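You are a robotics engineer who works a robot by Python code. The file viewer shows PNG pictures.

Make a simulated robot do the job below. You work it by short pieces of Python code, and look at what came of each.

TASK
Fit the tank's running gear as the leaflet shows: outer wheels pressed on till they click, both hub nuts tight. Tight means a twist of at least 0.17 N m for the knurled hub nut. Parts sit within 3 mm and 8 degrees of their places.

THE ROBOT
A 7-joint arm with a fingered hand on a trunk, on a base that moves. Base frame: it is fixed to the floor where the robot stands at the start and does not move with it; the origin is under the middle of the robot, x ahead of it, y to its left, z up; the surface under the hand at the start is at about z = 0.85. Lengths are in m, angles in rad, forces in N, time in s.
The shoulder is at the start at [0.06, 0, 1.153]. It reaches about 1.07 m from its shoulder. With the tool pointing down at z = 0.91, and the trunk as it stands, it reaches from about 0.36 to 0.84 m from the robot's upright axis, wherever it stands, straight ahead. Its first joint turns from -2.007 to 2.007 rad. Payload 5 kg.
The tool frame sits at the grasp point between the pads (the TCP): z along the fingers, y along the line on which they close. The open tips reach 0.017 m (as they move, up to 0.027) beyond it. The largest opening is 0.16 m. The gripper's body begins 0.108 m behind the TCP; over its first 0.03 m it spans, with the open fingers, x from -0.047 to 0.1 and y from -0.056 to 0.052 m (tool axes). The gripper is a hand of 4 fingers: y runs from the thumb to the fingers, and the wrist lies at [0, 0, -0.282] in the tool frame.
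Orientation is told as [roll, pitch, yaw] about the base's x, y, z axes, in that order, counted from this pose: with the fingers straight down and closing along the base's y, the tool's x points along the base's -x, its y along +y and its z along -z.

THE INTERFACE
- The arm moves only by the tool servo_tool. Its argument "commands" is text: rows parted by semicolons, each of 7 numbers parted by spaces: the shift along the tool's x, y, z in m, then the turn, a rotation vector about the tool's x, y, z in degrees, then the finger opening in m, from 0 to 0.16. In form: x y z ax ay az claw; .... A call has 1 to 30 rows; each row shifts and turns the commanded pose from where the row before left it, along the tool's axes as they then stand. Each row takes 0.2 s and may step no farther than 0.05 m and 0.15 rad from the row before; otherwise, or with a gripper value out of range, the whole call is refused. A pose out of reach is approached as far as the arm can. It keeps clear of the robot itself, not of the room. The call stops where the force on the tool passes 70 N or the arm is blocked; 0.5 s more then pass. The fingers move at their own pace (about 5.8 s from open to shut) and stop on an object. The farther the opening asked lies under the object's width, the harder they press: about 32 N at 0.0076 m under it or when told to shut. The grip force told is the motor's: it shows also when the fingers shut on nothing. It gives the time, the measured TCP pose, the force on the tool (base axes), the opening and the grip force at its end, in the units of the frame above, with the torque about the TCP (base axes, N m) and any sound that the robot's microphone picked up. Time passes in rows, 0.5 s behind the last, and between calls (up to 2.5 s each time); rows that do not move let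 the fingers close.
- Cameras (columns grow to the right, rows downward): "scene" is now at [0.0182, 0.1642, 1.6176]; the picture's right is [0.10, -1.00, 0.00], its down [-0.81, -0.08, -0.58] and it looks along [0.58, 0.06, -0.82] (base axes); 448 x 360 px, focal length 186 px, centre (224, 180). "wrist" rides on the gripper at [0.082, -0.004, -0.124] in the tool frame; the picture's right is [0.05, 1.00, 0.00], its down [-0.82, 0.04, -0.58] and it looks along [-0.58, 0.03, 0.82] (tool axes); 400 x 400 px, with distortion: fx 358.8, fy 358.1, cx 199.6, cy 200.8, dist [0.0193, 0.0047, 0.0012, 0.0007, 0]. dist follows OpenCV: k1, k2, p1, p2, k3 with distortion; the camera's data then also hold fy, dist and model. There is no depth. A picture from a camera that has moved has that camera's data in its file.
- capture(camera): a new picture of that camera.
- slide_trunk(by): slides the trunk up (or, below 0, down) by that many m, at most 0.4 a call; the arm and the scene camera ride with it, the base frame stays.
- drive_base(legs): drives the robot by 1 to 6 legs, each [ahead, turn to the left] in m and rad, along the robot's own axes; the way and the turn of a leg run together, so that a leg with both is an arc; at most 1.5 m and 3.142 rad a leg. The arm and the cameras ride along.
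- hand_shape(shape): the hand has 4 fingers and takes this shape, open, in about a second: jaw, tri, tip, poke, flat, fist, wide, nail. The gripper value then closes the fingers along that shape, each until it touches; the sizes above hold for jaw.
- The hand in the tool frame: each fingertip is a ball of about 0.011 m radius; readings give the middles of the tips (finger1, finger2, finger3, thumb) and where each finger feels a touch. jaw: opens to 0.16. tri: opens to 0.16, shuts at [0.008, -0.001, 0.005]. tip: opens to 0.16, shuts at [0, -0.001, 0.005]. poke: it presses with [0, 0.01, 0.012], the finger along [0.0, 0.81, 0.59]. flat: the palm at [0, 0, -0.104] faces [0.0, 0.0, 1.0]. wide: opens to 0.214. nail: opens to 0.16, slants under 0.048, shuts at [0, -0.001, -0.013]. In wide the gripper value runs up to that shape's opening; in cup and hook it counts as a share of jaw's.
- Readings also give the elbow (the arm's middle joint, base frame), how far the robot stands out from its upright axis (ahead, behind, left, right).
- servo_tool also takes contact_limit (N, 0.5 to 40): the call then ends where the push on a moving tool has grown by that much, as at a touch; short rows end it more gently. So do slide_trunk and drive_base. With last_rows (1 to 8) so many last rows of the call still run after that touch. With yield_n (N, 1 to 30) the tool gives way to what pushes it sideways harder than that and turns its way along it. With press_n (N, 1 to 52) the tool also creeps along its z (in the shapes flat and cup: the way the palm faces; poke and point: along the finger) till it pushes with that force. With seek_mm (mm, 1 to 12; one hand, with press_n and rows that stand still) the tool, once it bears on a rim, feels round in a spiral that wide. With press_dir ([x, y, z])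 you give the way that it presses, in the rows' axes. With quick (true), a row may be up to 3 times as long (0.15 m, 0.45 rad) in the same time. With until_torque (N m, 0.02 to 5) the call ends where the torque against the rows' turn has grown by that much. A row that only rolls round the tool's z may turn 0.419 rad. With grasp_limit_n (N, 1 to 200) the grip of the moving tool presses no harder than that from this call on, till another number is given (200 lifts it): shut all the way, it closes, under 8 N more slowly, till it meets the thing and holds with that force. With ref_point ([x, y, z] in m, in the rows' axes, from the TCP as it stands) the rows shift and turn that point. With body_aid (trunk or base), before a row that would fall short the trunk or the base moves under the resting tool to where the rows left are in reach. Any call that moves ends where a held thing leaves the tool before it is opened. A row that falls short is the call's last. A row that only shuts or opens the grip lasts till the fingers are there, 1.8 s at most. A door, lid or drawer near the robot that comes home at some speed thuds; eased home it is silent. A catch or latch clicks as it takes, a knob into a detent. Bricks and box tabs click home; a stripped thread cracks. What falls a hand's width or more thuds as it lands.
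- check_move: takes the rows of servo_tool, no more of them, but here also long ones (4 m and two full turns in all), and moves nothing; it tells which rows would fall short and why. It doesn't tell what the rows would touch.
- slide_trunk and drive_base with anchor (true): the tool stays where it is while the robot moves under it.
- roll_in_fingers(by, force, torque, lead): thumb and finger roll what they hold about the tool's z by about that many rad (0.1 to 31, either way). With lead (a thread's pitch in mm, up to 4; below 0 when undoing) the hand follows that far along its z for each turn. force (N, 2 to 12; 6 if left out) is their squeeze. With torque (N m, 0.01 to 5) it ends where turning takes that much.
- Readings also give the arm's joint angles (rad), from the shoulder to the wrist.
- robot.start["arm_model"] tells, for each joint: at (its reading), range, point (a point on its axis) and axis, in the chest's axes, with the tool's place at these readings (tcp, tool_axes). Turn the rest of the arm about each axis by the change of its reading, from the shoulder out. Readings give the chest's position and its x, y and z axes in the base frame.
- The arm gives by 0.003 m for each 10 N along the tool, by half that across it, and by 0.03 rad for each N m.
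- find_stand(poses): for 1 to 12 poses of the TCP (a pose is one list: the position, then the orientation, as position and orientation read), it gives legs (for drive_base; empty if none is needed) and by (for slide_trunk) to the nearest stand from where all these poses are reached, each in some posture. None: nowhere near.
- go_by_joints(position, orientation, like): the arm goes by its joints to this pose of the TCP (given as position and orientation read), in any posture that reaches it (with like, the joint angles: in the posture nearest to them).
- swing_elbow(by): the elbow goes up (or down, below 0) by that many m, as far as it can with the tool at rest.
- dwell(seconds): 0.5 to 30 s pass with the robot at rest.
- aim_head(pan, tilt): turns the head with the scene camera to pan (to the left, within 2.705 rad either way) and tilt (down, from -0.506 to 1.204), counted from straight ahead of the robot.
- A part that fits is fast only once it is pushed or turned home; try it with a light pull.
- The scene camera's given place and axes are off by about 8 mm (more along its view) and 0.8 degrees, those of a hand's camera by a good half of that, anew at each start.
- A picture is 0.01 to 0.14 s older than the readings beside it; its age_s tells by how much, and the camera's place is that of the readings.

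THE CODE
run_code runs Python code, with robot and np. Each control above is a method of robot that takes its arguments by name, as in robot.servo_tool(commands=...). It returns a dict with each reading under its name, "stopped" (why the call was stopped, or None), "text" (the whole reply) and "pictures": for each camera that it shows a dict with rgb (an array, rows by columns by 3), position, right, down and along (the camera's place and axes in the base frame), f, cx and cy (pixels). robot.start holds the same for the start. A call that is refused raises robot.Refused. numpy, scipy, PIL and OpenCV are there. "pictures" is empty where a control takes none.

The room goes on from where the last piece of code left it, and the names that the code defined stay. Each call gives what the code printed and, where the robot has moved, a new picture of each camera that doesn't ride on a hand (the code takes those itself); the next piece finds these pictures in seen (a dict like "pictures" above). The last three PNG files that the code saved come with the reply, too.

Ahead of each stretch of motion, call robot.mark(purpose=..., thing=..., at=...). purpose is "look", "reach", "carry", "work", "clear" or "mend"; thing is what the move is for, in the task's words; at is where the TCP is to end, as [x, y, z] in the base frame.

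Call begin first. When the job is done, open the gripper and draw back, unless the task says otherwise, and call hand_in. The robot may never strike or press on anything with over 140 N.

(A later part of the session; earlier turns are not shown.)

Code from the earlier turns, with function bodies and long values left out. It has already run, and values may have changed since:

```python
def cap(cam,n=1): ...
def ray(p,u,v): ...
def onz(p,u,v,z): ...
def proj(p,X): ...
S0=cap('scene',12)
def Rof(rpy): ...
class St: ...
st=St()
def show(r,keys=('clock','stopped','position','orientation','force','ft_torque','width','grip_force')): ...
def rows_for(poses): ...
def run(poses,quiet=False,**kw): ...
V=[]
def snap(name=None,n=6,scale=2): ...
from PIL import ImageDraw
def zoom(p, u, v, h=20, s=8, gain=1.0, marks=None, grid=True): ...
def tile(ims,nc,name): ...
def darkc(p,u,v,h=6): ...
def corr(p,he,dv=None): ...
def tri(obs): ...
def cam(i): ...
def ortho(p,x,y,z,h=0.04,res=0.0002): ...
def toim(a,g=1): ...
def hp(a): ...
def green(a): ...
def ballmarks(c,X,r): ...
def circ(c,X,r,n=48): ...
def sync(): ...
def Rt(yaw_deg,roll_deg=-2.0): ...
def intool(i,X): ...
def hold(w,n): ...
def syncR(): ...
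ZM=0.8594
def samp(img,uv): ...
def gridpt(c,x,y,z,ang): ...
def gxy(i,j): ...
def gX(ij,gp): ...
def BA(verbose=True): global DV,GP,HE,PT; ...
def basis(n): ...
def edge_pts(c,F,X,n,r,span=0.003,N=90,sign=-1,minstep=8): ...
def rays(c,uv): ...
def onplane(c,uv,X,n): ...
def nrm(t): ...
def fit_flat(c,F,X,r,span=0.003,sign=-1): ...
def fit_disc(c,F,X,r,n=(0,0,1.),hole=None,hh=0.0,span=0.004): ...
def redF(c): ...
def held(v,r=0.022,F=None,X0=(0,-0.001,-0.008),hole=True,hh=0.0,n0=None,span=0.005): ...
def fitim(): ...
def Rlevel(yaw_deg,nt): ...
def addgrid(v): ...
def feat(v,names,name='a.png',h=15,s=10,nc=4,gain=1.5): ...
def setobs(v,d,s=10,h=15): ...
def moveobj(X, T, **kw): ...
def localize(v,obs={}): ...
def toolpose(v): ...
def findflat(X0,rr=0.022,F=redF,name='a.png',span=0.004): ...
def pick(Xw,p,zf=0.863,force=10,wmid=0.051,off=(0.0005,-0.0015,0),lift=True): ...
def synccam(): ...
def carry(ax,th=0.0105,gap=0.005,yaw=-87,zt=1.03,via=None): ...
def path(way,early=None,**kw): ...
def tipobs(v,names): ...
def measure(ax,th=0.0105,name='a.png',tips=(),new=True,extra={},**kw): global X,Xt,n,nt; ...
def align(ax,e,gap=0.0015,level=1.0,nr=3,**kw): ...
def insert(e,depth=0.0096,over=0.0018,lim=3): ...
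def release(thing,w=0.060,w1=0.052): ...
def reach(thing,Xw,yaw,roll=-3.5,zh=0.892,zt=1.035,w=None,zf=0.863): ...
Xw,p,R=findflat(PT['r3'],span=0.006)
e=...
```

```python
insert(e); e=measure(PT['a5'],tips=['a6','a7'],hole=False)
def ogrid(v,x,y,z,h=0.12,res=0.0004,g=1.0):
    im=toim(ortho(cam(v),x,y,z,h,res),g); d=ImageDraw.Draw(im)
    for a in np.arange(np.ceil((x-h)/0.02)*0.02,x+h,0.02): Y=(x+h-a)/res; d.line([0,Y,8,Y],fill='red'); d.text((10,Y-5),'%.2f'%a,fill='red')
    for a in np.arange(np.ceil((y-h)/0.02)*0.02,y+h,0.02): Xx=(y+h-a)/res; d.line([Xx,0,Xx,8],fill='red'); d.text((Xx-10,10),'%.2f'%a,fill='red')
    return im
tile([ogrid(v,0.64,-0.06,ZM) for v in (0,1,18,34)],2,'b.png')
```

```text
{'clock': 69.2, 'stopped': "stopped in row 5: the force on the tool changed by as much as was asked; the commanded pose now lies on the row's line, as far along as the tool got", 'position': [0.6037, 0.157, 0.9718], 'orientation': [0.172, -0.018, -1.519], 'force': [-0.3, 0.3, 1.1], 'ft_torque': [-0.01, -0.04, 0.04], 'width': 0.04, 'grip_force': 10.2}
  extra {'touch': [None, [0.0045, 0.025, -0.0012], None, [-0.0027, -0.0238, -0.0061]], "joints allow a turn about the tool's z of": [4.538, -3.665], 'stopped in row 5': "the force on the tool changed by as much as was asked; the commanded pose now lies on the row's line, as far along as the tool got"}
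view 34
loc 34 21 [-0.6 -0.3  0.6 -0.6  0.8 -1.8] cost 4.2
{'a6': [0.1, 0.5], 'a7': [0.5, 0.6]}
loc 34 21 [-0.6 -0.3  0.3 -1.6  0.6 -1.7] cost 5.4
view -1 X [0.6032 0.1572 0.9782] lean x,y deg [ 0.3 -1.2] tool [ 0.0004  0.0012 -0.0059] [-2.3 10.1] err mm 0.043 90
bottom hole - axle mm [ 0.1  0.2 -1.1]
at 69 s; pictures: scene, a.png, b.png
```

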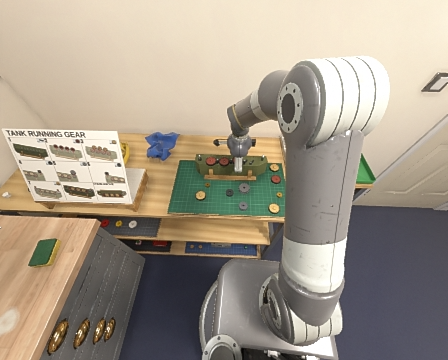

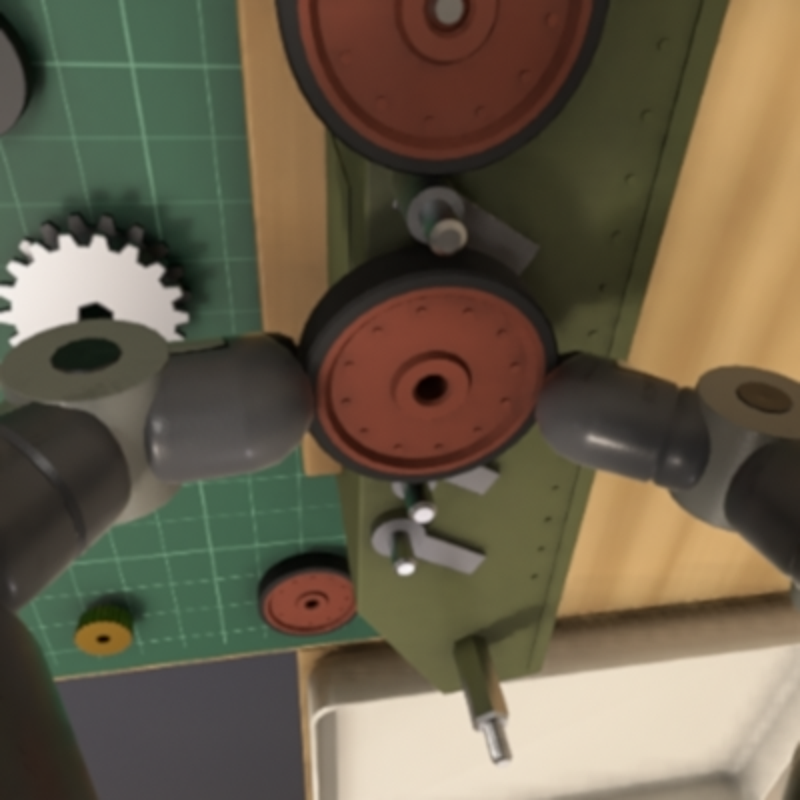

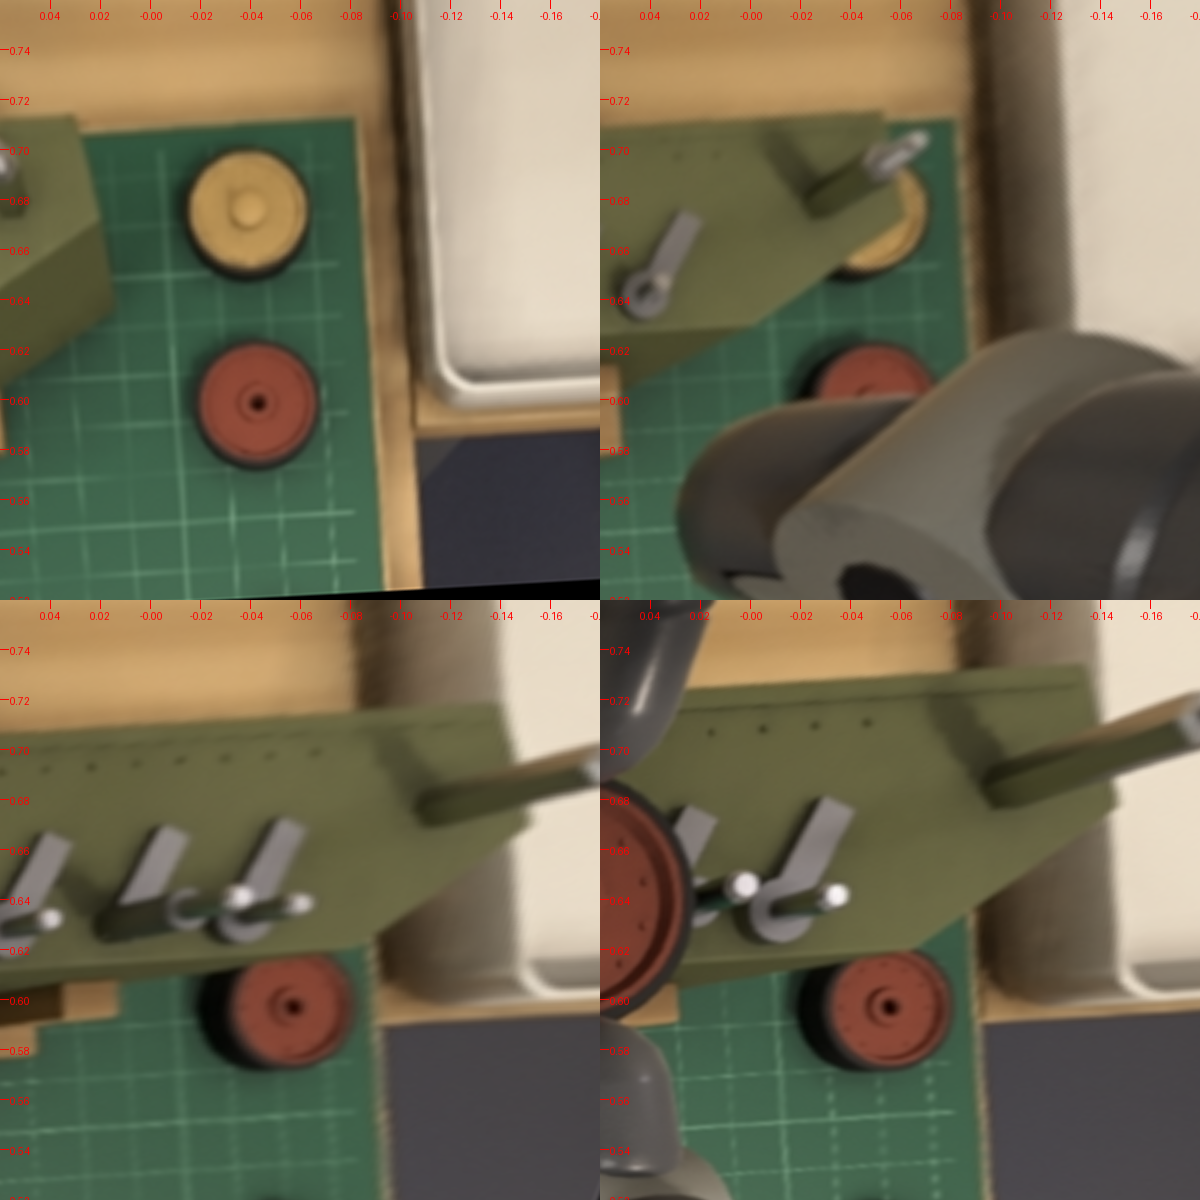

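```python
insert(np.array([0,-0.0004,e[2]]),lim=4); e=measure(PT['a5'],tips=['a6','a7'],hole=False)
```

```text
{'clock': 71.5, 'stopped': "stopped in row 7: the force on the tool changed by as much as was asked; the commanded pose now lies on the row's line, as far along as the tool got", 'position': [0.6034, 0.1573, 0.9644], 'orientation': [0.172, -0.018, -1.519], 'force': [0.6, 0.1, 1.9], 'ft_torque': [0.0, 0.04, 0.0], 'width': 0.04, 'grip_force': 10.1}
  extra {'touch': [None, [0.0047, 0.0246, -0.0023], None, [-0.0031, -0.0236, -0.0057]], "joints allow a turn about the tool's z of": [4.538, -3.665], 'stopped in row 7': "the force on the tool changed by as much as was asked; the commanded pose now lies on the row's line, as far along as the tool got"}
view 35
loc 35 22 [-1.5 -0.4  0.2  0.4  0.9 -0.8] cost 5.7
{'a6': [0.5, 0.9], 'a7': [0.9, 0.9]}
loc 35 22 [-1.6 -0.4 -0.3 -1.5  0.2 -0.6] cost 8.0
view -1 X [0.6029 0.1574 0.9695] lean x,y deg [ 0.4 -0.2] tool [ 0.0003  0.002  -0.0051] [-1.4 10.2] err mm 0.049 90
bottom hole - axle mm [-0.2  0.2 -9.8]
at 71 s; pictures: scene, a.png
```

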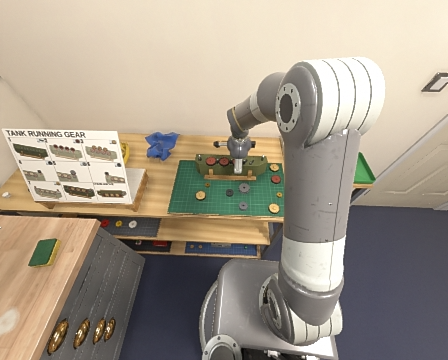

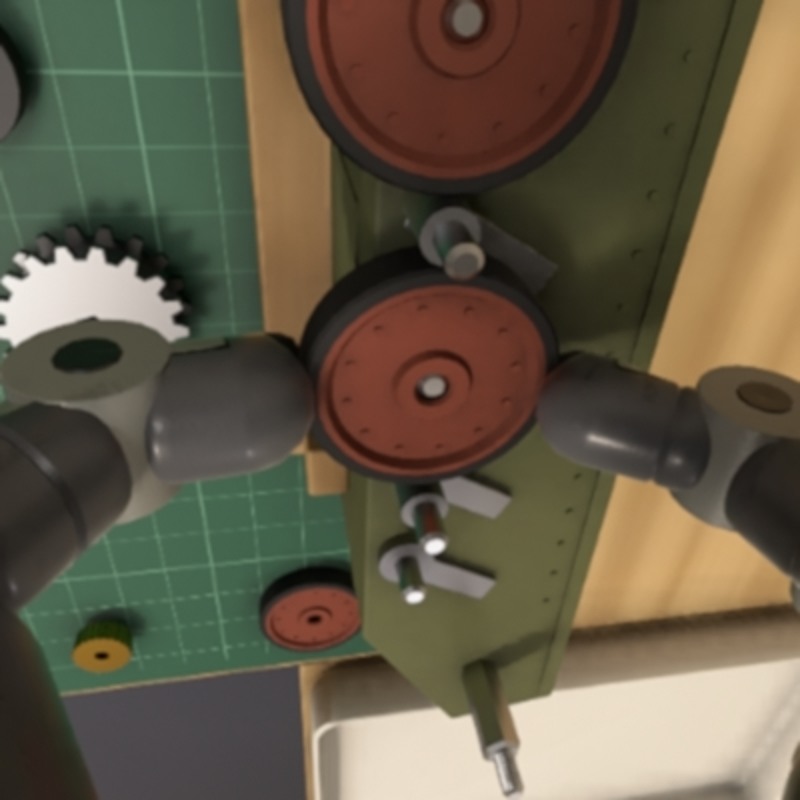

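```python
release('inner wheel (red), third',w=0.058)
robot.mark(purpose='reach',thing='inner wheel (red), fourth',at=[0.596,-0.043,0.863])
sync(); syncR()
r=run(path([[0.603,0.152,1.035],[0.597,0.0,1.03]],R=Rt(-88,-3.5),v=0.035,blend=0.05)); snap('b.png',scale=2.5); localize(-1); VH=len(V)-1
r=run(path([[0.596,-0.0435,1.02],[0.596,-0.0435,0.895]],v=0.03,blend=0.04)); print(r['fingertips'])
Xw,p,R=findflat(PT['r4'])
```

```text
{'clock': 72.7, 'stopped': None, 'position': [0.6029, 0.1566, 0.9829], 'orientation': [0.173, -0.018, -1.517], 'force': [0.4, -0.3, 0.4], 'ft_torque': [-0.01, -0.02, 0.01], 'width': 0.0558, 'grip_force': 0.0}
  extra {"joints allow a turn about the tool's z of": [4.538, -3.491]}
{'clock': 74.5, 'stopped': None, 'position': [0.5966, -0.0002, 1.0293], 'orientation': [0.062, -0.002, -1.538], 'force': [0.6, 0.3, 0.2], 'ft_torque': [-0.01, 0.01, 0.0], 'width': 0.058, 'grip_force': 0.0}
  extra {"joints allow a turn about the tool's z of": [5.236, -3.142]}
view 36
loc 36 36 [-1.2 -0.2 -0.5  0.3  0.7 -1.7] cost 9.6
{'clock': 76.3, 'stopped': None, 'position': [0.5969, -0.0448, 0.8935], 'orientation': [0.063, -0.003, -1.54], 'force': [-0.2, -0.1, 0.0], 'ft_torque': [0.03, 0.01, -0.01], 'width': 0.058, 'grip_force': 0.1}
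  extra {"joints allow a turn about the tool's z of": [4.887, -3.316]}
[[0.0302, 0.1247, -0.0155], [-0.0001, 0.0388, -0.0043], [-0.0301, 0.1244, -0.0148], [0.0004, -0.0412, -0.0064]]
view 37
loc 37 9 [-0.8  0.3  0.  -0.   0.5 -0.3] cost 2.5
part [ 0.596  -0.0427  0.8698] r 0.0221 tcp [ 0.5968 -0.0447  0.8953]
at 76 s; pictures: scene, b.png, a.png
```

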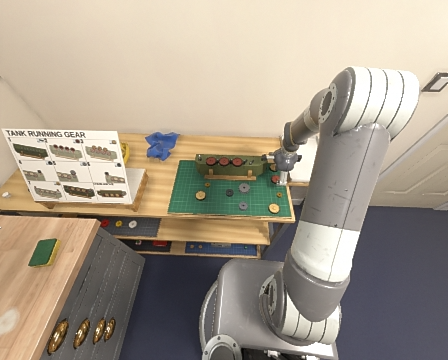

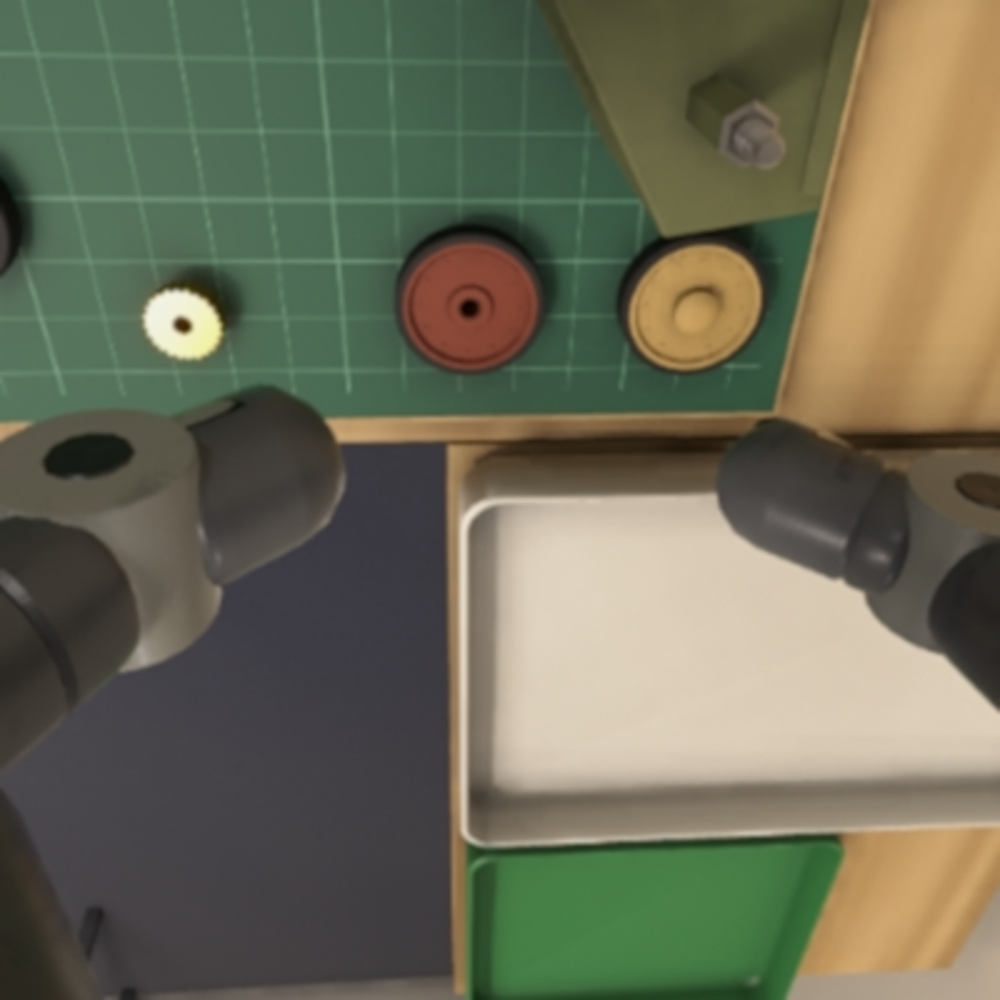

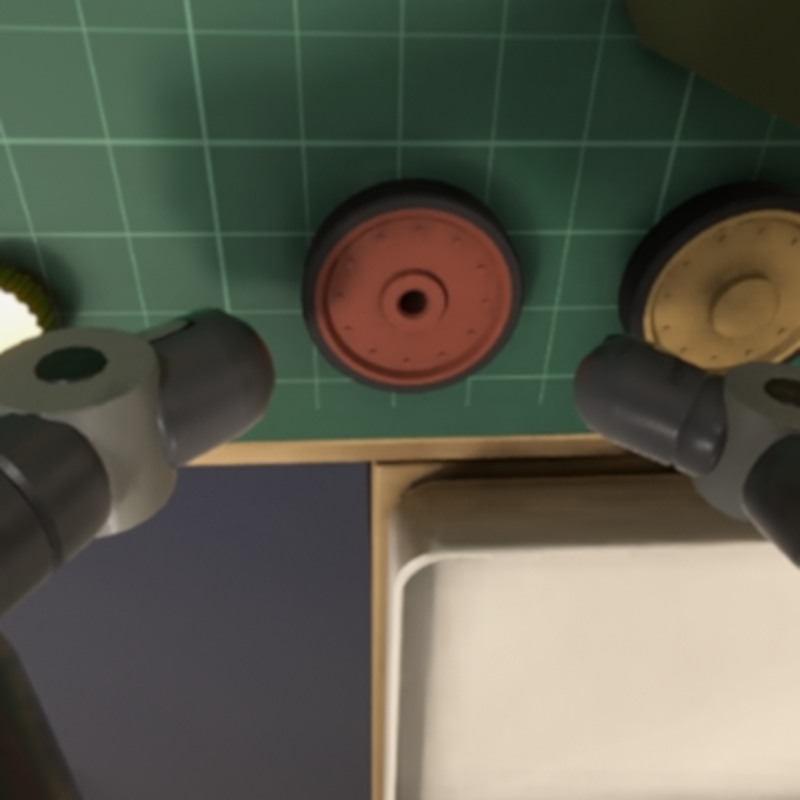

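```python
def ontool(v,u,w,x):
    c=cam(v); p,R=toolpose(v); return R.T@(onplane(c,[(u,w)],p+R@[x,0,0],R[:,0])[0]-p)
for v,pts in {30:[(59,354),(142,345),(790,400),(730,388)],31:[(86,355),(168,347),(2,375),(763,398),(698,386)],37:[(70,365),(157,358),(786,392),(723,384)]}.items():
    print(v,[ontool(v,u/2-.25,w/2-.25,x).round(4).tolist() for (u,w),x in zip(pts,[0.0135]*(len(pts)-2)+[0.0115]*2)])
c=cam(36); PT['n2']=onz(c,*darkc(c,72.5,129.5,6),0.8727); print('n2',PT['n2'])
Y2,rr=fit_flat(c,redF(c),[0.6713,-0.0384,0.870],0.022); print(Y2,rr)
c=cam(37); print(fit_flat(c,redF(c),[0.6713,-0.0384,0.870],0.022))
```

```text
30 [[0.0135, -0.061, -0.0193], [0.0135, -0.0489, -0.0154], [0.0115, 0.0587, -0.021], [0.0115, 0.0498, -0.0181]]
31 [[0.0135, -0.0567, -0.0192], [0.0135, -0.0446, -0.0157], [0.0135, -0.067, -0.0259], [0.0115, 0.0543, -0.0207], [0.0115, 0.0444, -0.0179]]
37 [[0.0135, -0.0581, -0.0223], [0.0135, -0.0454, -0.0192], [0.0115, 0.059, -0.0186], [0.0115, 0.049, -0.0169]]
n2 [ 0.50374154 -0.05236891  0.8727    ]
[ 0.67100696 -0.03861937  0.87      ] 0.022268692892662183
(array([ 0.67129874, -0.03877029,  0.87      ]), np.float64(0.02207503740923253))
at 76 s; pictures: none, as the robot has not moved
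```

```python
pick(Xw,p,off=(0.0008,-0.0005,0),zf=0.8633,wmid=0.050); localize(-1); X,n,Xt,nt=held(-1)
```

```text
{'clock': 78.3, 'stopped': None, 'position': [0.5968, -0.0423, 0.8626], 'orientation': [0.063, -0.003, -1.538], 'force': [-1.0, -0.9, 2.6], 'ft_torque': [0.01, -0.09, 0.0], 'width': 0.046, 'grip_force': 2.2}
  extra {'touch': [None, [-0.0007, 0.0242, -0.0054], None, [0.0011, -0.0238, -0.0112]], "joints allow a turn about the tool's z of": [4.712, -3.316]}
[[0.0298, 0.1137, -0.0059], [0.0003, 0.03, -0.0126], [-0.0299, 0.1112, -0.004], [-0.0002, -0.0353, -0.0145]]
view 38
{'clock': 79.2, 'stopped': None, 'position': [0.5969, -0.0424, 0.8629], 'orientation': [0.065, -0.005, -1.539], 'force': [-0.4, 0.3, 3.4], 'ft_torque': [-0.03, -0.05, 0.02], 'width': 0.0413, 'grip_force': 9.5}
  extra {'mean force': [0.02, 0.07, 2.09], 'touch': [None, [-0.0002, 0.0252, -0.0024], None, [0.0017, -0.0235, -0.0122]], "joints allow a turn about the tool's z of": [4.712, -3.316]}
[[0.03, 0.1108, -0.005], [0.0003, 0.03, -0.0126], [-0.03, 0.108, -0.001], [-0.0001, -0.0345, -0.0134]]
{'clock': 80.5, 'stopped': None, 'position': [0.5954, -0.0437, 0.883], 'orientation': [0.064, -0.004, -1.539], 'force': [0.3, -0.1, 0.9], 'ft_torque': [0.01, -0.01, -0.02], 'width': 0.0403, 'grip_force': 10.1}
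  extra {'touch': [None, [-0.0022, 0.0252, -0.0026], None, [0.0014, -0.0236, -0.0123]], "joints allow a turn about the tool's z of": [4.887, -3.316]}
[[0.0306, 0.0941, 0.0049], [0.0003, 0.03, -0.0126], [-0.03, 0.1027, 0.0006], [-0.0001, -0.0345, -0.0134]]
view 39
loc 39 10 [-1.6  0.9 -0.3  0.7  0.1 -2.5] cost 13.6
view -1 X [ 0.5953 -0.0431  0.8901] lean x,y deg [6.5 0.1] tool [-0.0003  0.002  -0.0074] [-0.3 10.2] err mm 0.043 90
at 80 s; pictures: scene, b.png, a.png
```

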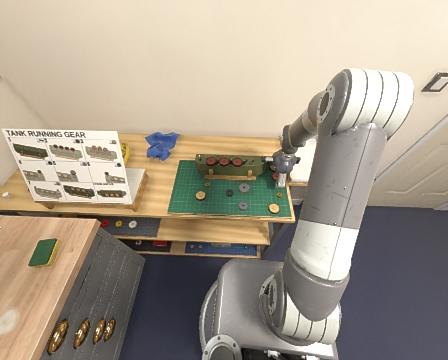

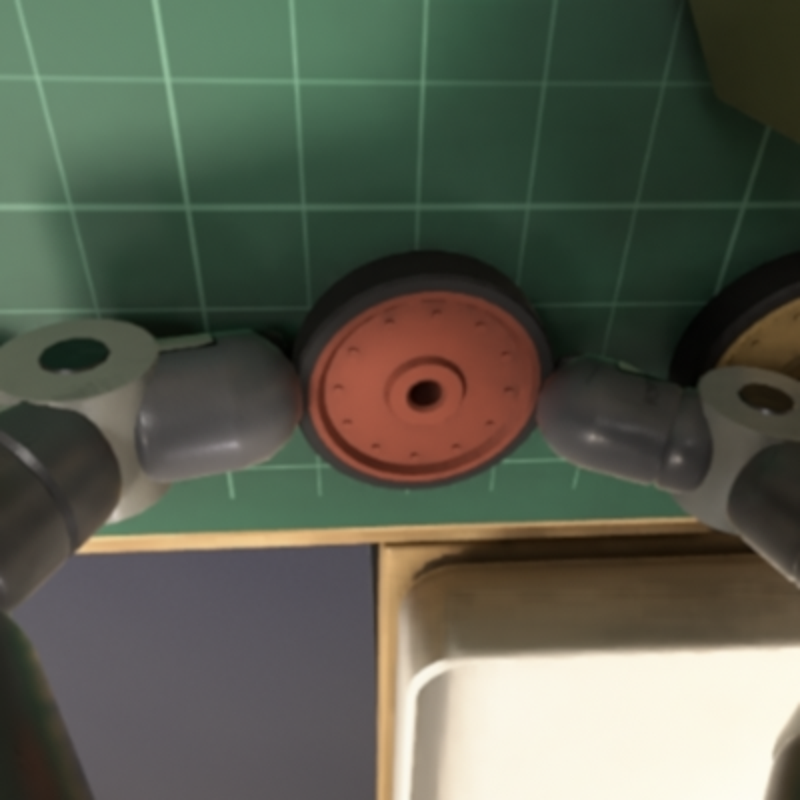

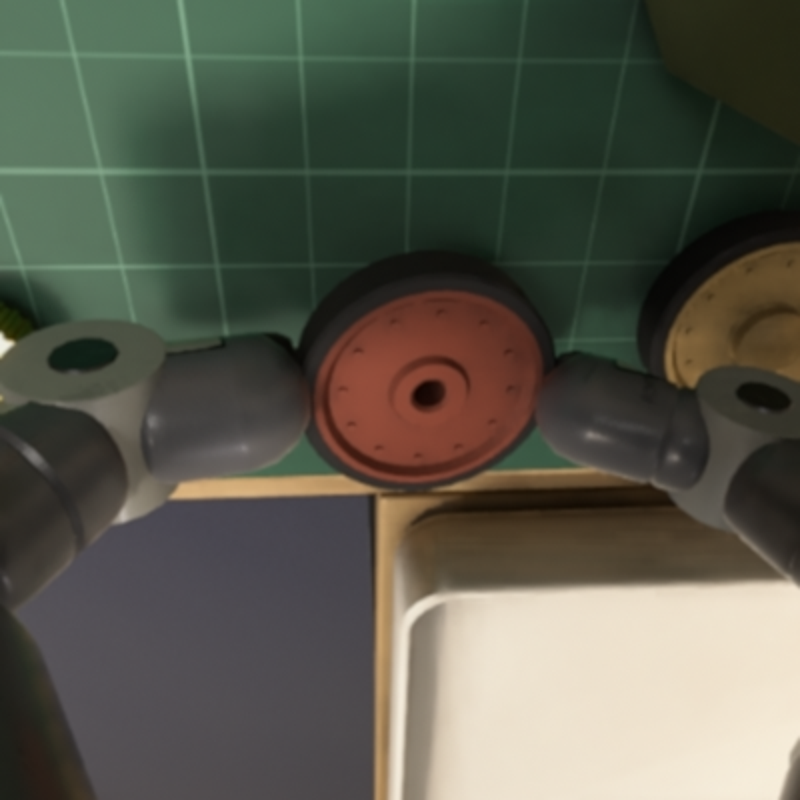

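```python
robot.mark(purpose='carry',thing='inner wheel (red), fourth',at=[0.607,0.095,0.962])
carry(PT['a7'],via=[[0.594,-0.045,1.04]],zt=1.035); e=measure(PT['a7'])
feat(-1,['a5','a6','sR'],'b.png',gain=1.2)
```

```text
{'clock': 83.9, 'stopped': None, 'position': [0.6073, 0.0965, 0.9766], 'orientation': [0.175, -0.002, -1.516], 'force': [-0.2, 0.8, -0.2], 'ft_torque': [0.0, 0.01, 0.01], 'width': 0.0403, 'grip_force': 9.6}
  extra {'touch': [None, [-0.0019, 0.0254, -0.0023], None, [0.0005, -0.0244, -0.0113]], "joints allow a turn about the tool's z of": [4.712, -3.491]}
[[0.0306, 0.0941, 0.0049], [0.0003, 0.03, -0.0126], [-0.0299, 0.0952, 0.0048], [-0.0001, -0.0345, -0.0134]]
view 40
loc 40 19 [-0.6 -0.1 -0.   0.6  0.9  0.1] cost 3.6
view -1 X [0.6065 0.0953 0.9844] lean x,y deg [-0. -0.] tool [-0.001   0.0012 -0.0077] [-0.1  9.9] err mm 0.044 90
bottom hole - axle mm [-0.1 -0.1  5. ]
at 84 s; pictures: scene, a.png, b.png
```

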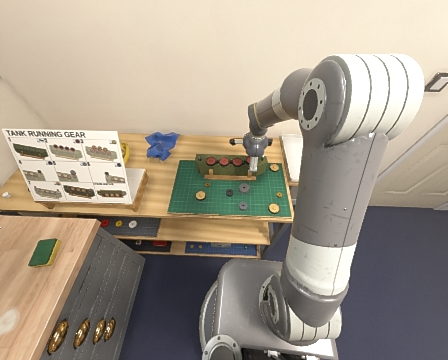

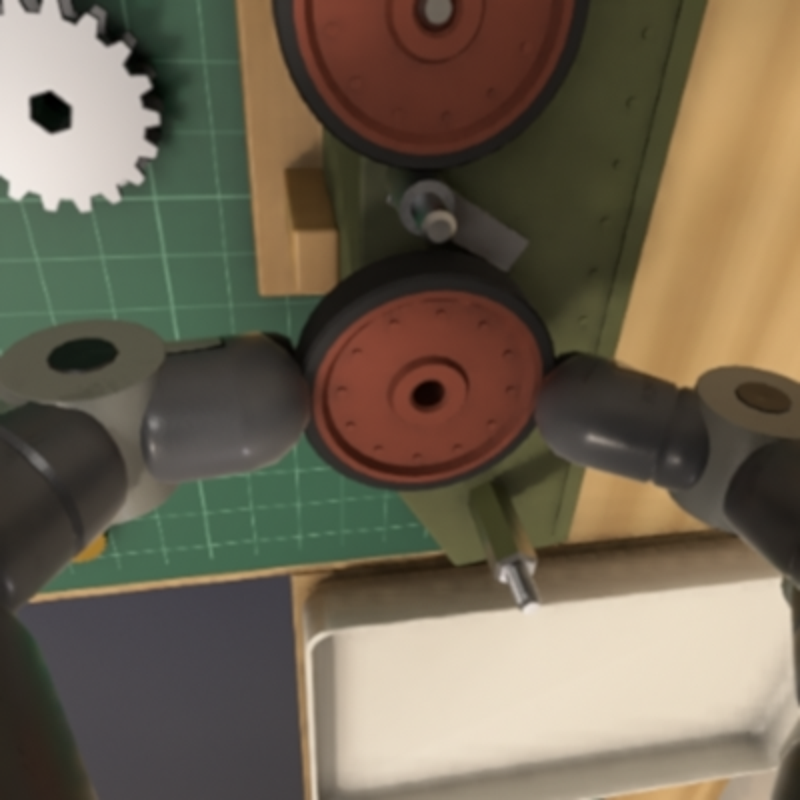

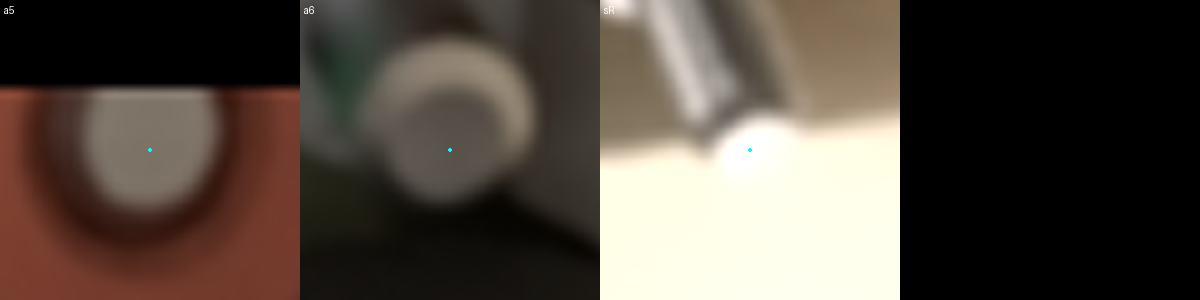

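```python
insert(np.array([-0.0001,-0.0006,e[2]]),lim=4); e=measure(PT['a7'],hole=False)
c=cam(23); Y1,rr=fit_flat(c,redF(c),onz(c,405/2,591/2,0.870),0.022); print(Y1,rr)
c=cam(25); print(fit_flat(c,redF(c),Y1,0.022))
c=cam(2); print(fit_flat(c,redF(c),Y1,0.022))
```

```text
{'clock': 86.1, 'stopped': None, 'position': [0.6084, 0.0961, 0.9619], 'orientation': [0.177, -0.001, -1.516], 'force': [0.0, 0.7, 2.4], 'ft_torque': [-0.06, 0.02, 0.0], 'width': 0.0406, 'grip_force': 10.0}
  extra {'touch': [None, [-0.0023, 0.0253, -0.0012], None, [0.0015, -0.0239, -0.0118]], "joints allow a turn about the tool's z of": [4.712, -3.491]}
view 41
loc 41 20 [-0.8 -0.5 -0.3  0.5  1.  -1.2] cost 4.5
view -1 X [0.6067 0.0956 0.9698] lean x,y deg [-0. -0.] tool [ 0.      0.0005 -0.0082] [-0.  10.1] err mm 0.047 90
bottom hole - axle mm [ 0.1  0.1 -9.5]
[0.46398519 0.31671981 0.87      ] 0.022162881456283336
(array([0.46398016, 0.3166836 , 0.87      ]), np.float64(0.022145049670511976))
(array([0.46389359, 0.31687676, 0.87      ]), np.float64(0.02231331618565467))
at 86 s; pictures: scene, a.png
```

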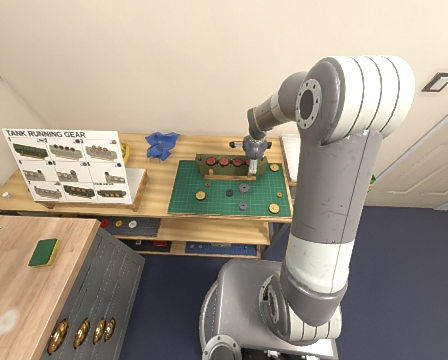

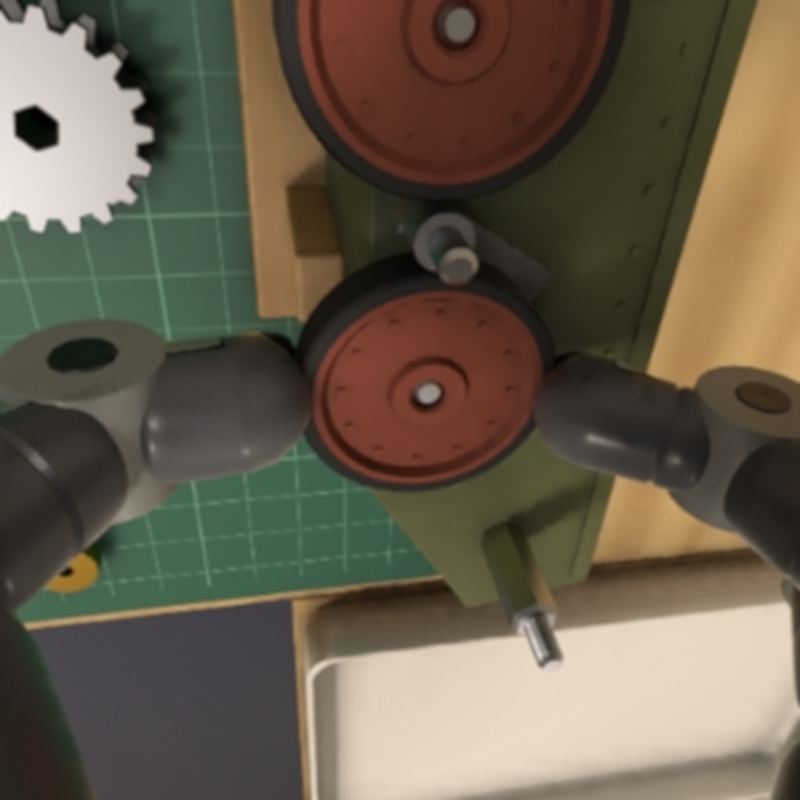

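```python
p0=np.array(robot.start['position']); Rs=Rof(robot.start['orientation'])
box=np.array([[x,y,z] for x in (0.07,0.1) for y in (-0.02,0,0.02) for z in (-0.108,-0.138)])
tips=np.array(robot.start['fingertips'])
mk=proj(S0,p0+np.r_[box,tips]@Rs.T)
S1=cap('scene',8); p1,R1=toolpose(-1); mk1=proj(S1,p1+np.r_[box,np.array(st.last['fingertips'])]@R1.T)
tile([zoom(S0,300,105,45,7,1,mk),zoom(S1,252,150,35,9,1,mk1)],2,'a.png')
c=cam(36); print([onz(c,u/2.5,v/2.5,0.956).round(4) for u,v in [(663,238),(815,209)]],[onz(c,u/2.5,v/2.5,0.882).round(4) for u,v in [(520,497),(710,493)]])
c=cam(39); print([onz(c,u/2,v/2,0.882).round(4) for u,v in [(450,591),(740,583)]])
```

```text
[array([0.6316, 0.0131, 0.956 ]), array([0.6637, 0.0214, 0.956 ])] [array([ 0.6185, -0.1096,  0.882 ]), array([ 0.6885, -0.1049,  0.882 ])]
[array([ 0.6085, -0.1093,  0.882 ]), array([ 0.6842, -0.1056,  0.882 ])]
at 86 s; pictures: a.png
```

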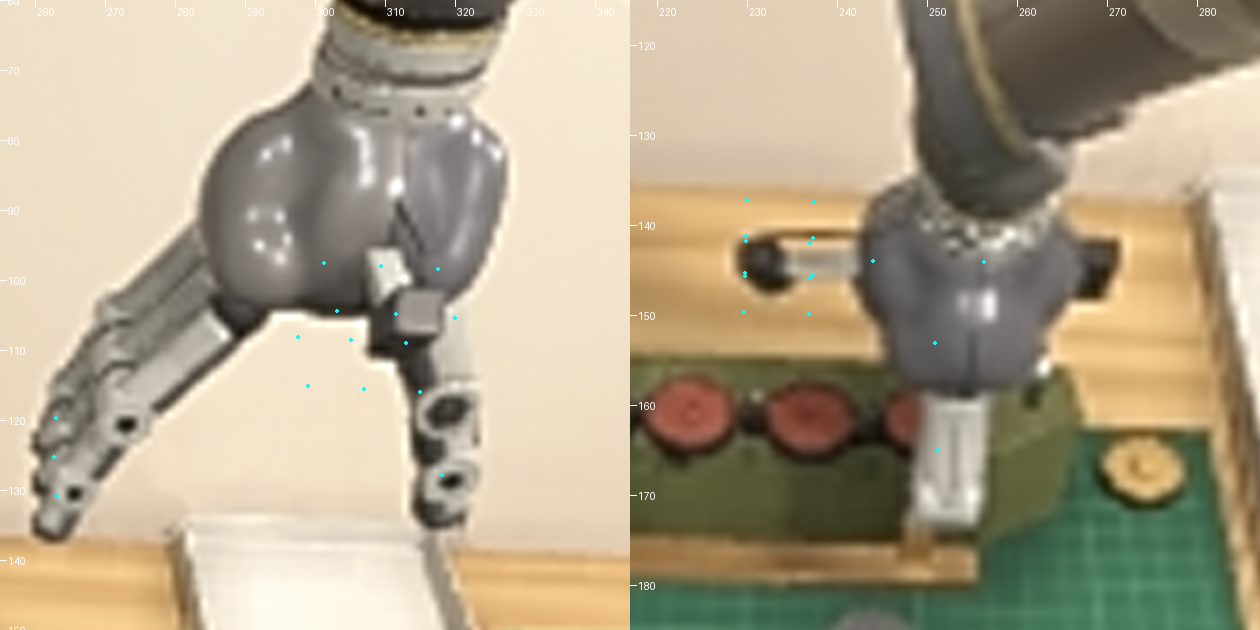

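```python
release('inner wheel (red), fourth',w=0.058)
robot.mark(purpose='reach',thing='outer wheel (tan), first',at=[0.672,-0.039,0.863])
sync(); syncR()
r=run(path([[0.609,0.093,1.035],[0.674,-0.041,1.03],[0.6735,-0.0395,0.895]],R=Rt(-94.5,-3.5),v=0.035,blend=0.04)); print(r['fingertips'])
Xw,p,R=findflat(Y2)
```

```text
{'clock': 87.4, 'stopped': None, 'position': [0.6075, 0.0953, 0.9811], 'orientation': [0.177, -0.002, -1.516], 'force': [1.0, 0.9, 0.1], 'ft_torque': [0.01, 0.04, 0.02], 'width': 0.0562, 'grip_force': 0.1}
  extra {"joints allow a turn about the tool's z of": [4.712, -3.491]}
{'clock': 90.2, 'stopped': None, 'position': [0.6735, -0.04, 0.8949], 'orientation': [0.058, -0.002, -1.651], 'force': [0.0, -0.8, -0.1], 'ft_torque': [0.0, 0.04, 0.03], 'width': 0.0574, 'grip_force': 0.1}
  extra {"joints allow a turn about the tool's z of": [4.538, -3.316]}
[[0.0301, 0.1208, -0.0129], [0.0005, 0.0387, -0.0032], [-0.0299, 0.1196, -0.01], [-0.0003, -0.0418, -0.0055]]
view 42
loc 42 1 [-0.1  0.6 -0.2  0.2 -0.  -0.2] cost 0.7
part [ 0.6707 -0.0388  0.87  ] r 0.0219 tcp [ 0.6725 -0.0407  0.8936]
at 90 s; pictures: scene, a.png
```

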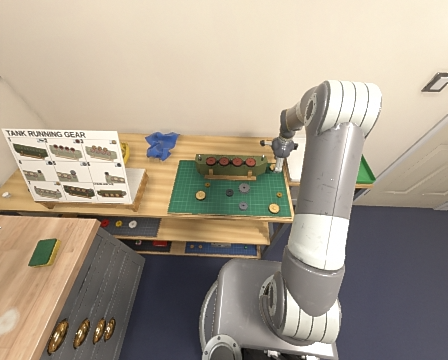

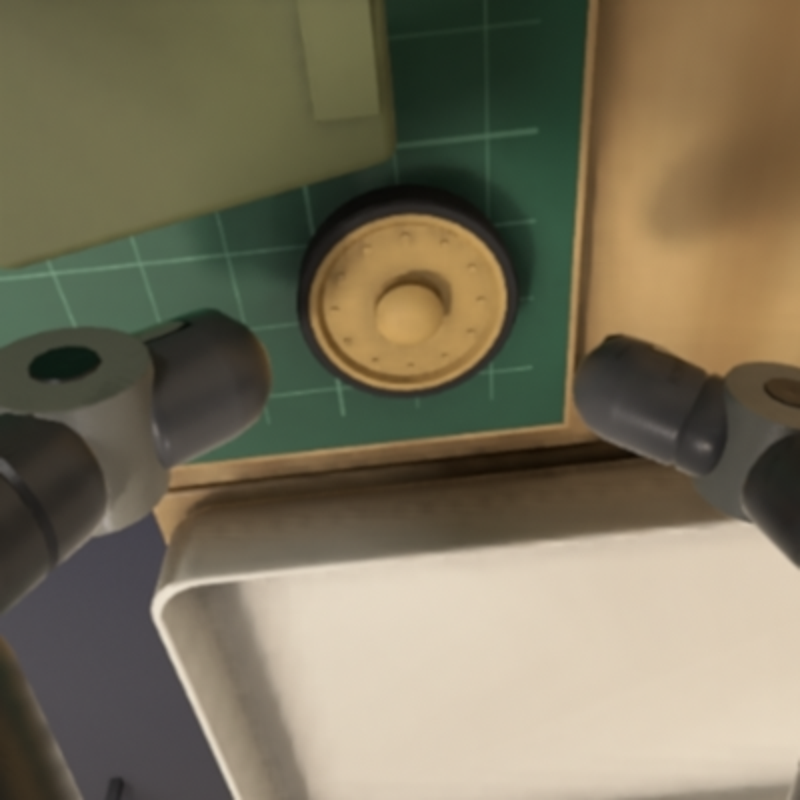

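```python
def pick(Xw,p,zf=0.8633,force=10,wmid=0.050,off=(0.0008,-0.0015,0),lift=True):
    T=Xw-st.R@np.array(off); d=st.p-p
    Q=lambda z:np.array([T[0],T[1],z])+d
    r=run([(Q(p[2]-0.005),st.R,st.w),(Q(zf+0.02),st.R,st.w),(Q(zf+0.015),st.R,st.w),(Q(zf+0.010),st.R,st.w),(Q(zf+0.007),st.R,wmid),(Q(zf+0.004),st.R,wmid),(Q(zf+0.002),st.R,wmid),(Q(zf),st.R,wmid),(Q(zf),st.R,wmid)],contact_limit=12); print(r['fingertips'])
    snap('b.png')
    if r['stopped']: return False
    r=run(hold(0.0,2),grasp_limit_n=force); print(r['fingertips'])
    if lift:
        r=run(path([st.p+[0,0,0.02]],v=0.008)); print(r['fingertips'])
    snap('a.png'); return True
if pick(Xw,p): localize(-1); X,n,Xt,nt=held(-1,hole=False,X0=(0,0.001,-0.007),n0=(0.1,0,1)); fitim().save('b.png')
```

```text
{'clock': 92.3, 'stopped': None, 'position': [0.6732, -0.0381, 0.8658], 'orientation': [0.058, -0.002, -1.651], 'force': [-0.3, -0.5, 0.1], 'ft_torque': [0.01, 0.0, 0.0], 'width': 0.0502, 'grip_force': 0.1}
  extra {"joints allow a turn about the tool's z of": [4.363, -3.316]}
[[0.0295, 0.1194, -0.0101], [0.0, 0.0351, -0.0105], [-0.0296, 0.1261, -0.0149], [-0.0001, -0.0376, -0.0121]]
view 43
{'clock': 93.6, 'stopped': None, 'position': [0.6734, -0.0381, 0.8662], 'orientation': [0.06, -0.001, -1.649], 'force': [0.7, 0.5, 1.6], 'ft_torque': [0.01, -0.01, 0.01], 'width': 0.04, 'grip_force': 5.7}
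  extra {'mean force': [0.41, -0.08, 0.75], 'touch': [None, [0.0022, 0.0233, -0.0026], None, [-0.0023, -0.0252, -0.0062]], "joints allow a turn about the tool's z of": [4.363, -3.316]}
[[0.0301, 0.1112, -0.0036], [0.0001, 0.0297, -0.0123], [-0.0305, 0.1134, -0.0062], [-0.0003, -0.0349, -0.0143]]
{'clock': 94.9, 'stopped': None, 'position': [0.6726, -0.0389, 0.8842], 'orientation': [0.059, -0.003, -1.649], 'force': [-0.1, -0.4, -0.6], 'ft_torque': [0.04, -0.01, 0.0], 'width': 0.0376, 'grip_force': 9.7}
  extra {'touch': [None, [0.0021, 0.0229, -0.0017], None, [-0.0029, -0.026, -0.0034]], "joints allow a turn about the tool's z of": [4.538, -3.316]}
[[0.0295, 0.0991, 0.0025], [0.0001, 0.0288, -0.0112], [-0.03, 0.0953, 0.0042], [-0.0005, -0.0352, -0.0127]]
view 44
loc 44 0 [0. 0. 0. 0. 0. 0.] cost 0.0
view -1 X [ 0.6722 -0.0399  0.8881] lean x,y deg [0.2 0. ] tool [-0.0011 -0.0001 -0.0039] [-0.1  3.6] err mm 0.046 90
at 95 s; pictures: scene, a.png, b.png
```

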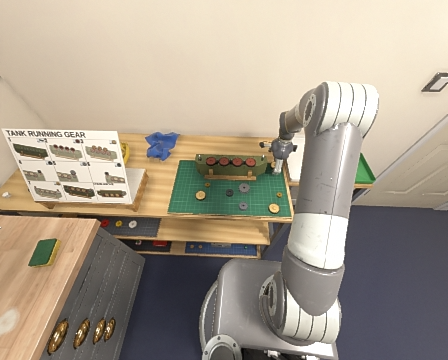

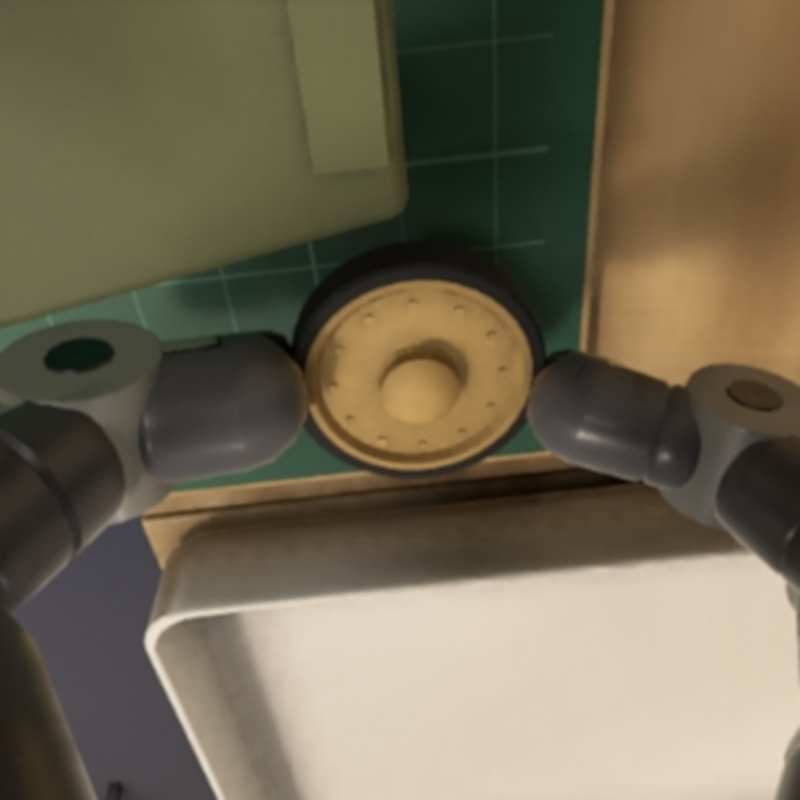

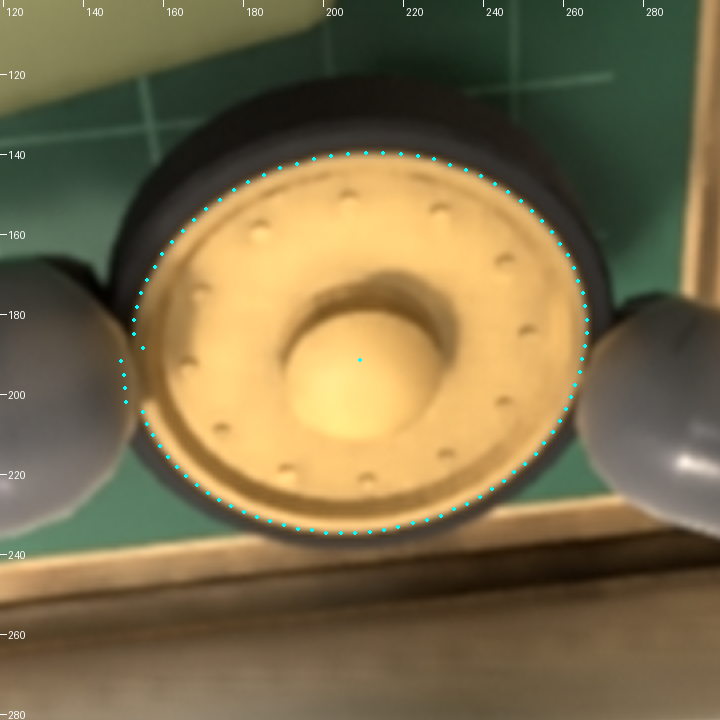

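```python
robot.mark(purpose='carry',thing='outer wheel (tan), first',at=[0.605,0.126,0.977])
carry(PT['a6'],via=[[0.673,-0.041,1.04]],zt=1.04); e=measure(PT['a6'],hole=False,X0=(0,0,-0.005))
feat(-1,['a4','a5','a7','sR'],'b.png',gain=1.2)
```

```text
{'clock': 98.6, 'stopped': None, 'position': [0.607, 0.1286, 0.9936], 'orientation': [0.06, 0.003, -1.522], 'force': [0.2, -0.1, -0.3], 'ft_torque': [0.01, -0.04, 0.03], 'width': 0.043, 'grip_force': 9.8}
  extra {'touch': [None, [0.0019, 0.0229, -0.0025], None, [-0.0011, -0.0262, -0.0045]], "joints allow a turn about the tool's z of": [4.887, -3.316]}
[[0.0305, 0.0941, 0.0048], [-0.0002, 0.0292, -0.0119], [-0.03, 0.0953, 0.0042], [-0.0005, -0.0352, -0.0127]]
view 45
loc 45 19 [ 0.1  0.  -0.   0.1  0.3 -0.7] cost 3.4
view -1 X [0.6035 0.1278 0.9961] lean x,y deg [-0.9 -0.1] tool [-0.0006 -0.0034 -0.0027] [0.1 2.5] err mm 0.04 90
bottom hole - axle mm [-1.2  1.5  4.6]
at 99 s; pictures: scene, a.png, b.png
```

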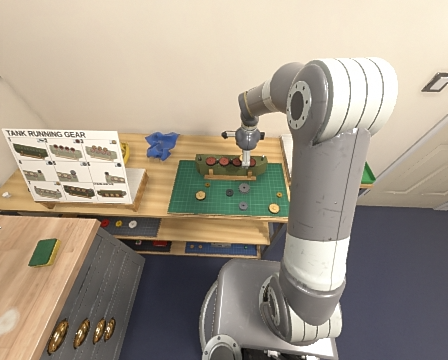

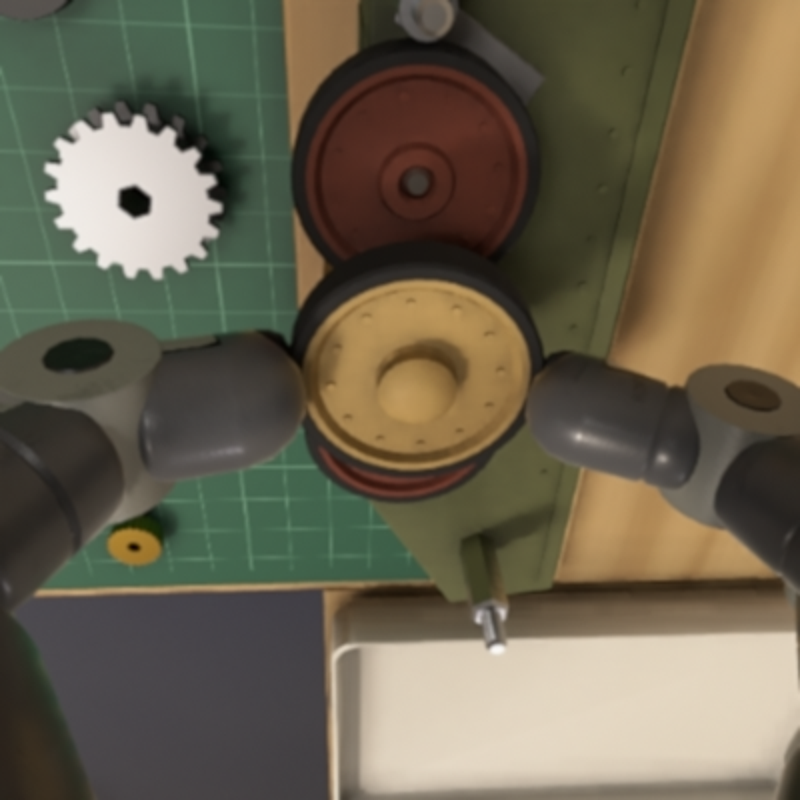

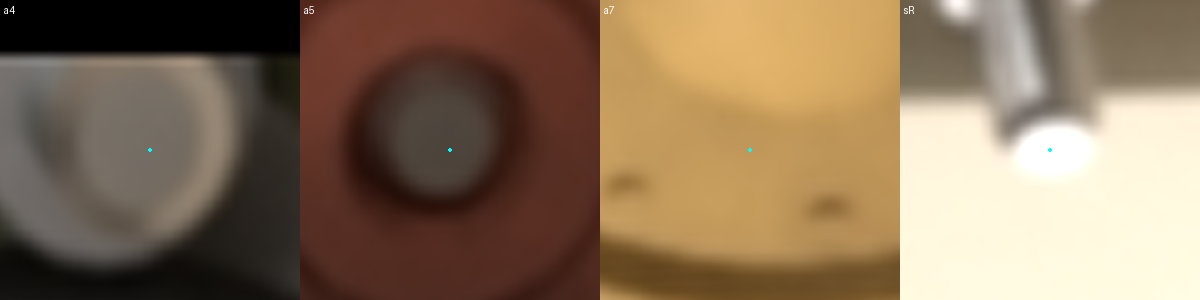

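```python
def ob(d,s=10,h=15): return {k:tuple(st.fc[k]+(np.array(xy)%(2*h*s))/s-h) for k,xy in d.items()}
e=measure(PT['a6'],hole=False,X0=(0,0,-0.005),new=False,extra=ob(dict(a4=(140,135),a5=(441,138),sR=(1054,150))))
align(PT['a6'],e); e=measure(PT['a6'],hole=False,X0=(0,-0.002,-0.005))
feat(-1,['a4','a5','sR'],'b.png',gain=1.2)
```

```text
loc 45 19 [ 0.1  0.  -0.   0.1  0.3 -0.7] cost 3.4
{'a4': [-1.0, -1.5], 'a5': [-0.9, -1.2], 'sR': [0.4, 0.0]}
loc 45 19 [ 0.3 -0.4 -0.   1.5  1.3 -2.1] cost 7.1
view -1 X [0.6038 0.1275 0.996 ] lean x,y deg [-0.8 -0.2] tool [-0.0006 -0.0034 -0.0027] [0.1 2.5] err mm 0.005 90
bottom hole - axle mm [-1.   1.1  4.6]
{'clock': 99.6, 'stopped': None, 'position': [0.6075, 0.1268, 0.9893], 'orientation': [0.053, -0.006, -1.523], 'force': [0.5, 0.2, -0.6], 'ft_torque': [-0.02, -0.01, -0.01], 'width': 0.043, 'grip_force': 10.0}
  extra {'touch': [None, [0.0022, 0.023, -0.0019], None, [-0.0023, -0.026, -0.0036]], "joints allow a turn about the tool's z of": [4.887, -3.316]}
view 46
loc 46 17 [ 0.   0.7  0.   0.6 -0.  -0.7] cost 4.1
view -1 X [0.6045 0.1261 0.9936] lean x,y deg [-0.4  0.3] tool [-0.0013 -0.0029 -0.0045] [-0.   2.7] err mm 0.041 90
bottom hole - axle mm [-0.4 -0.4  2.2]
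at 100 s; pictures: scene, a.png, b.png
```

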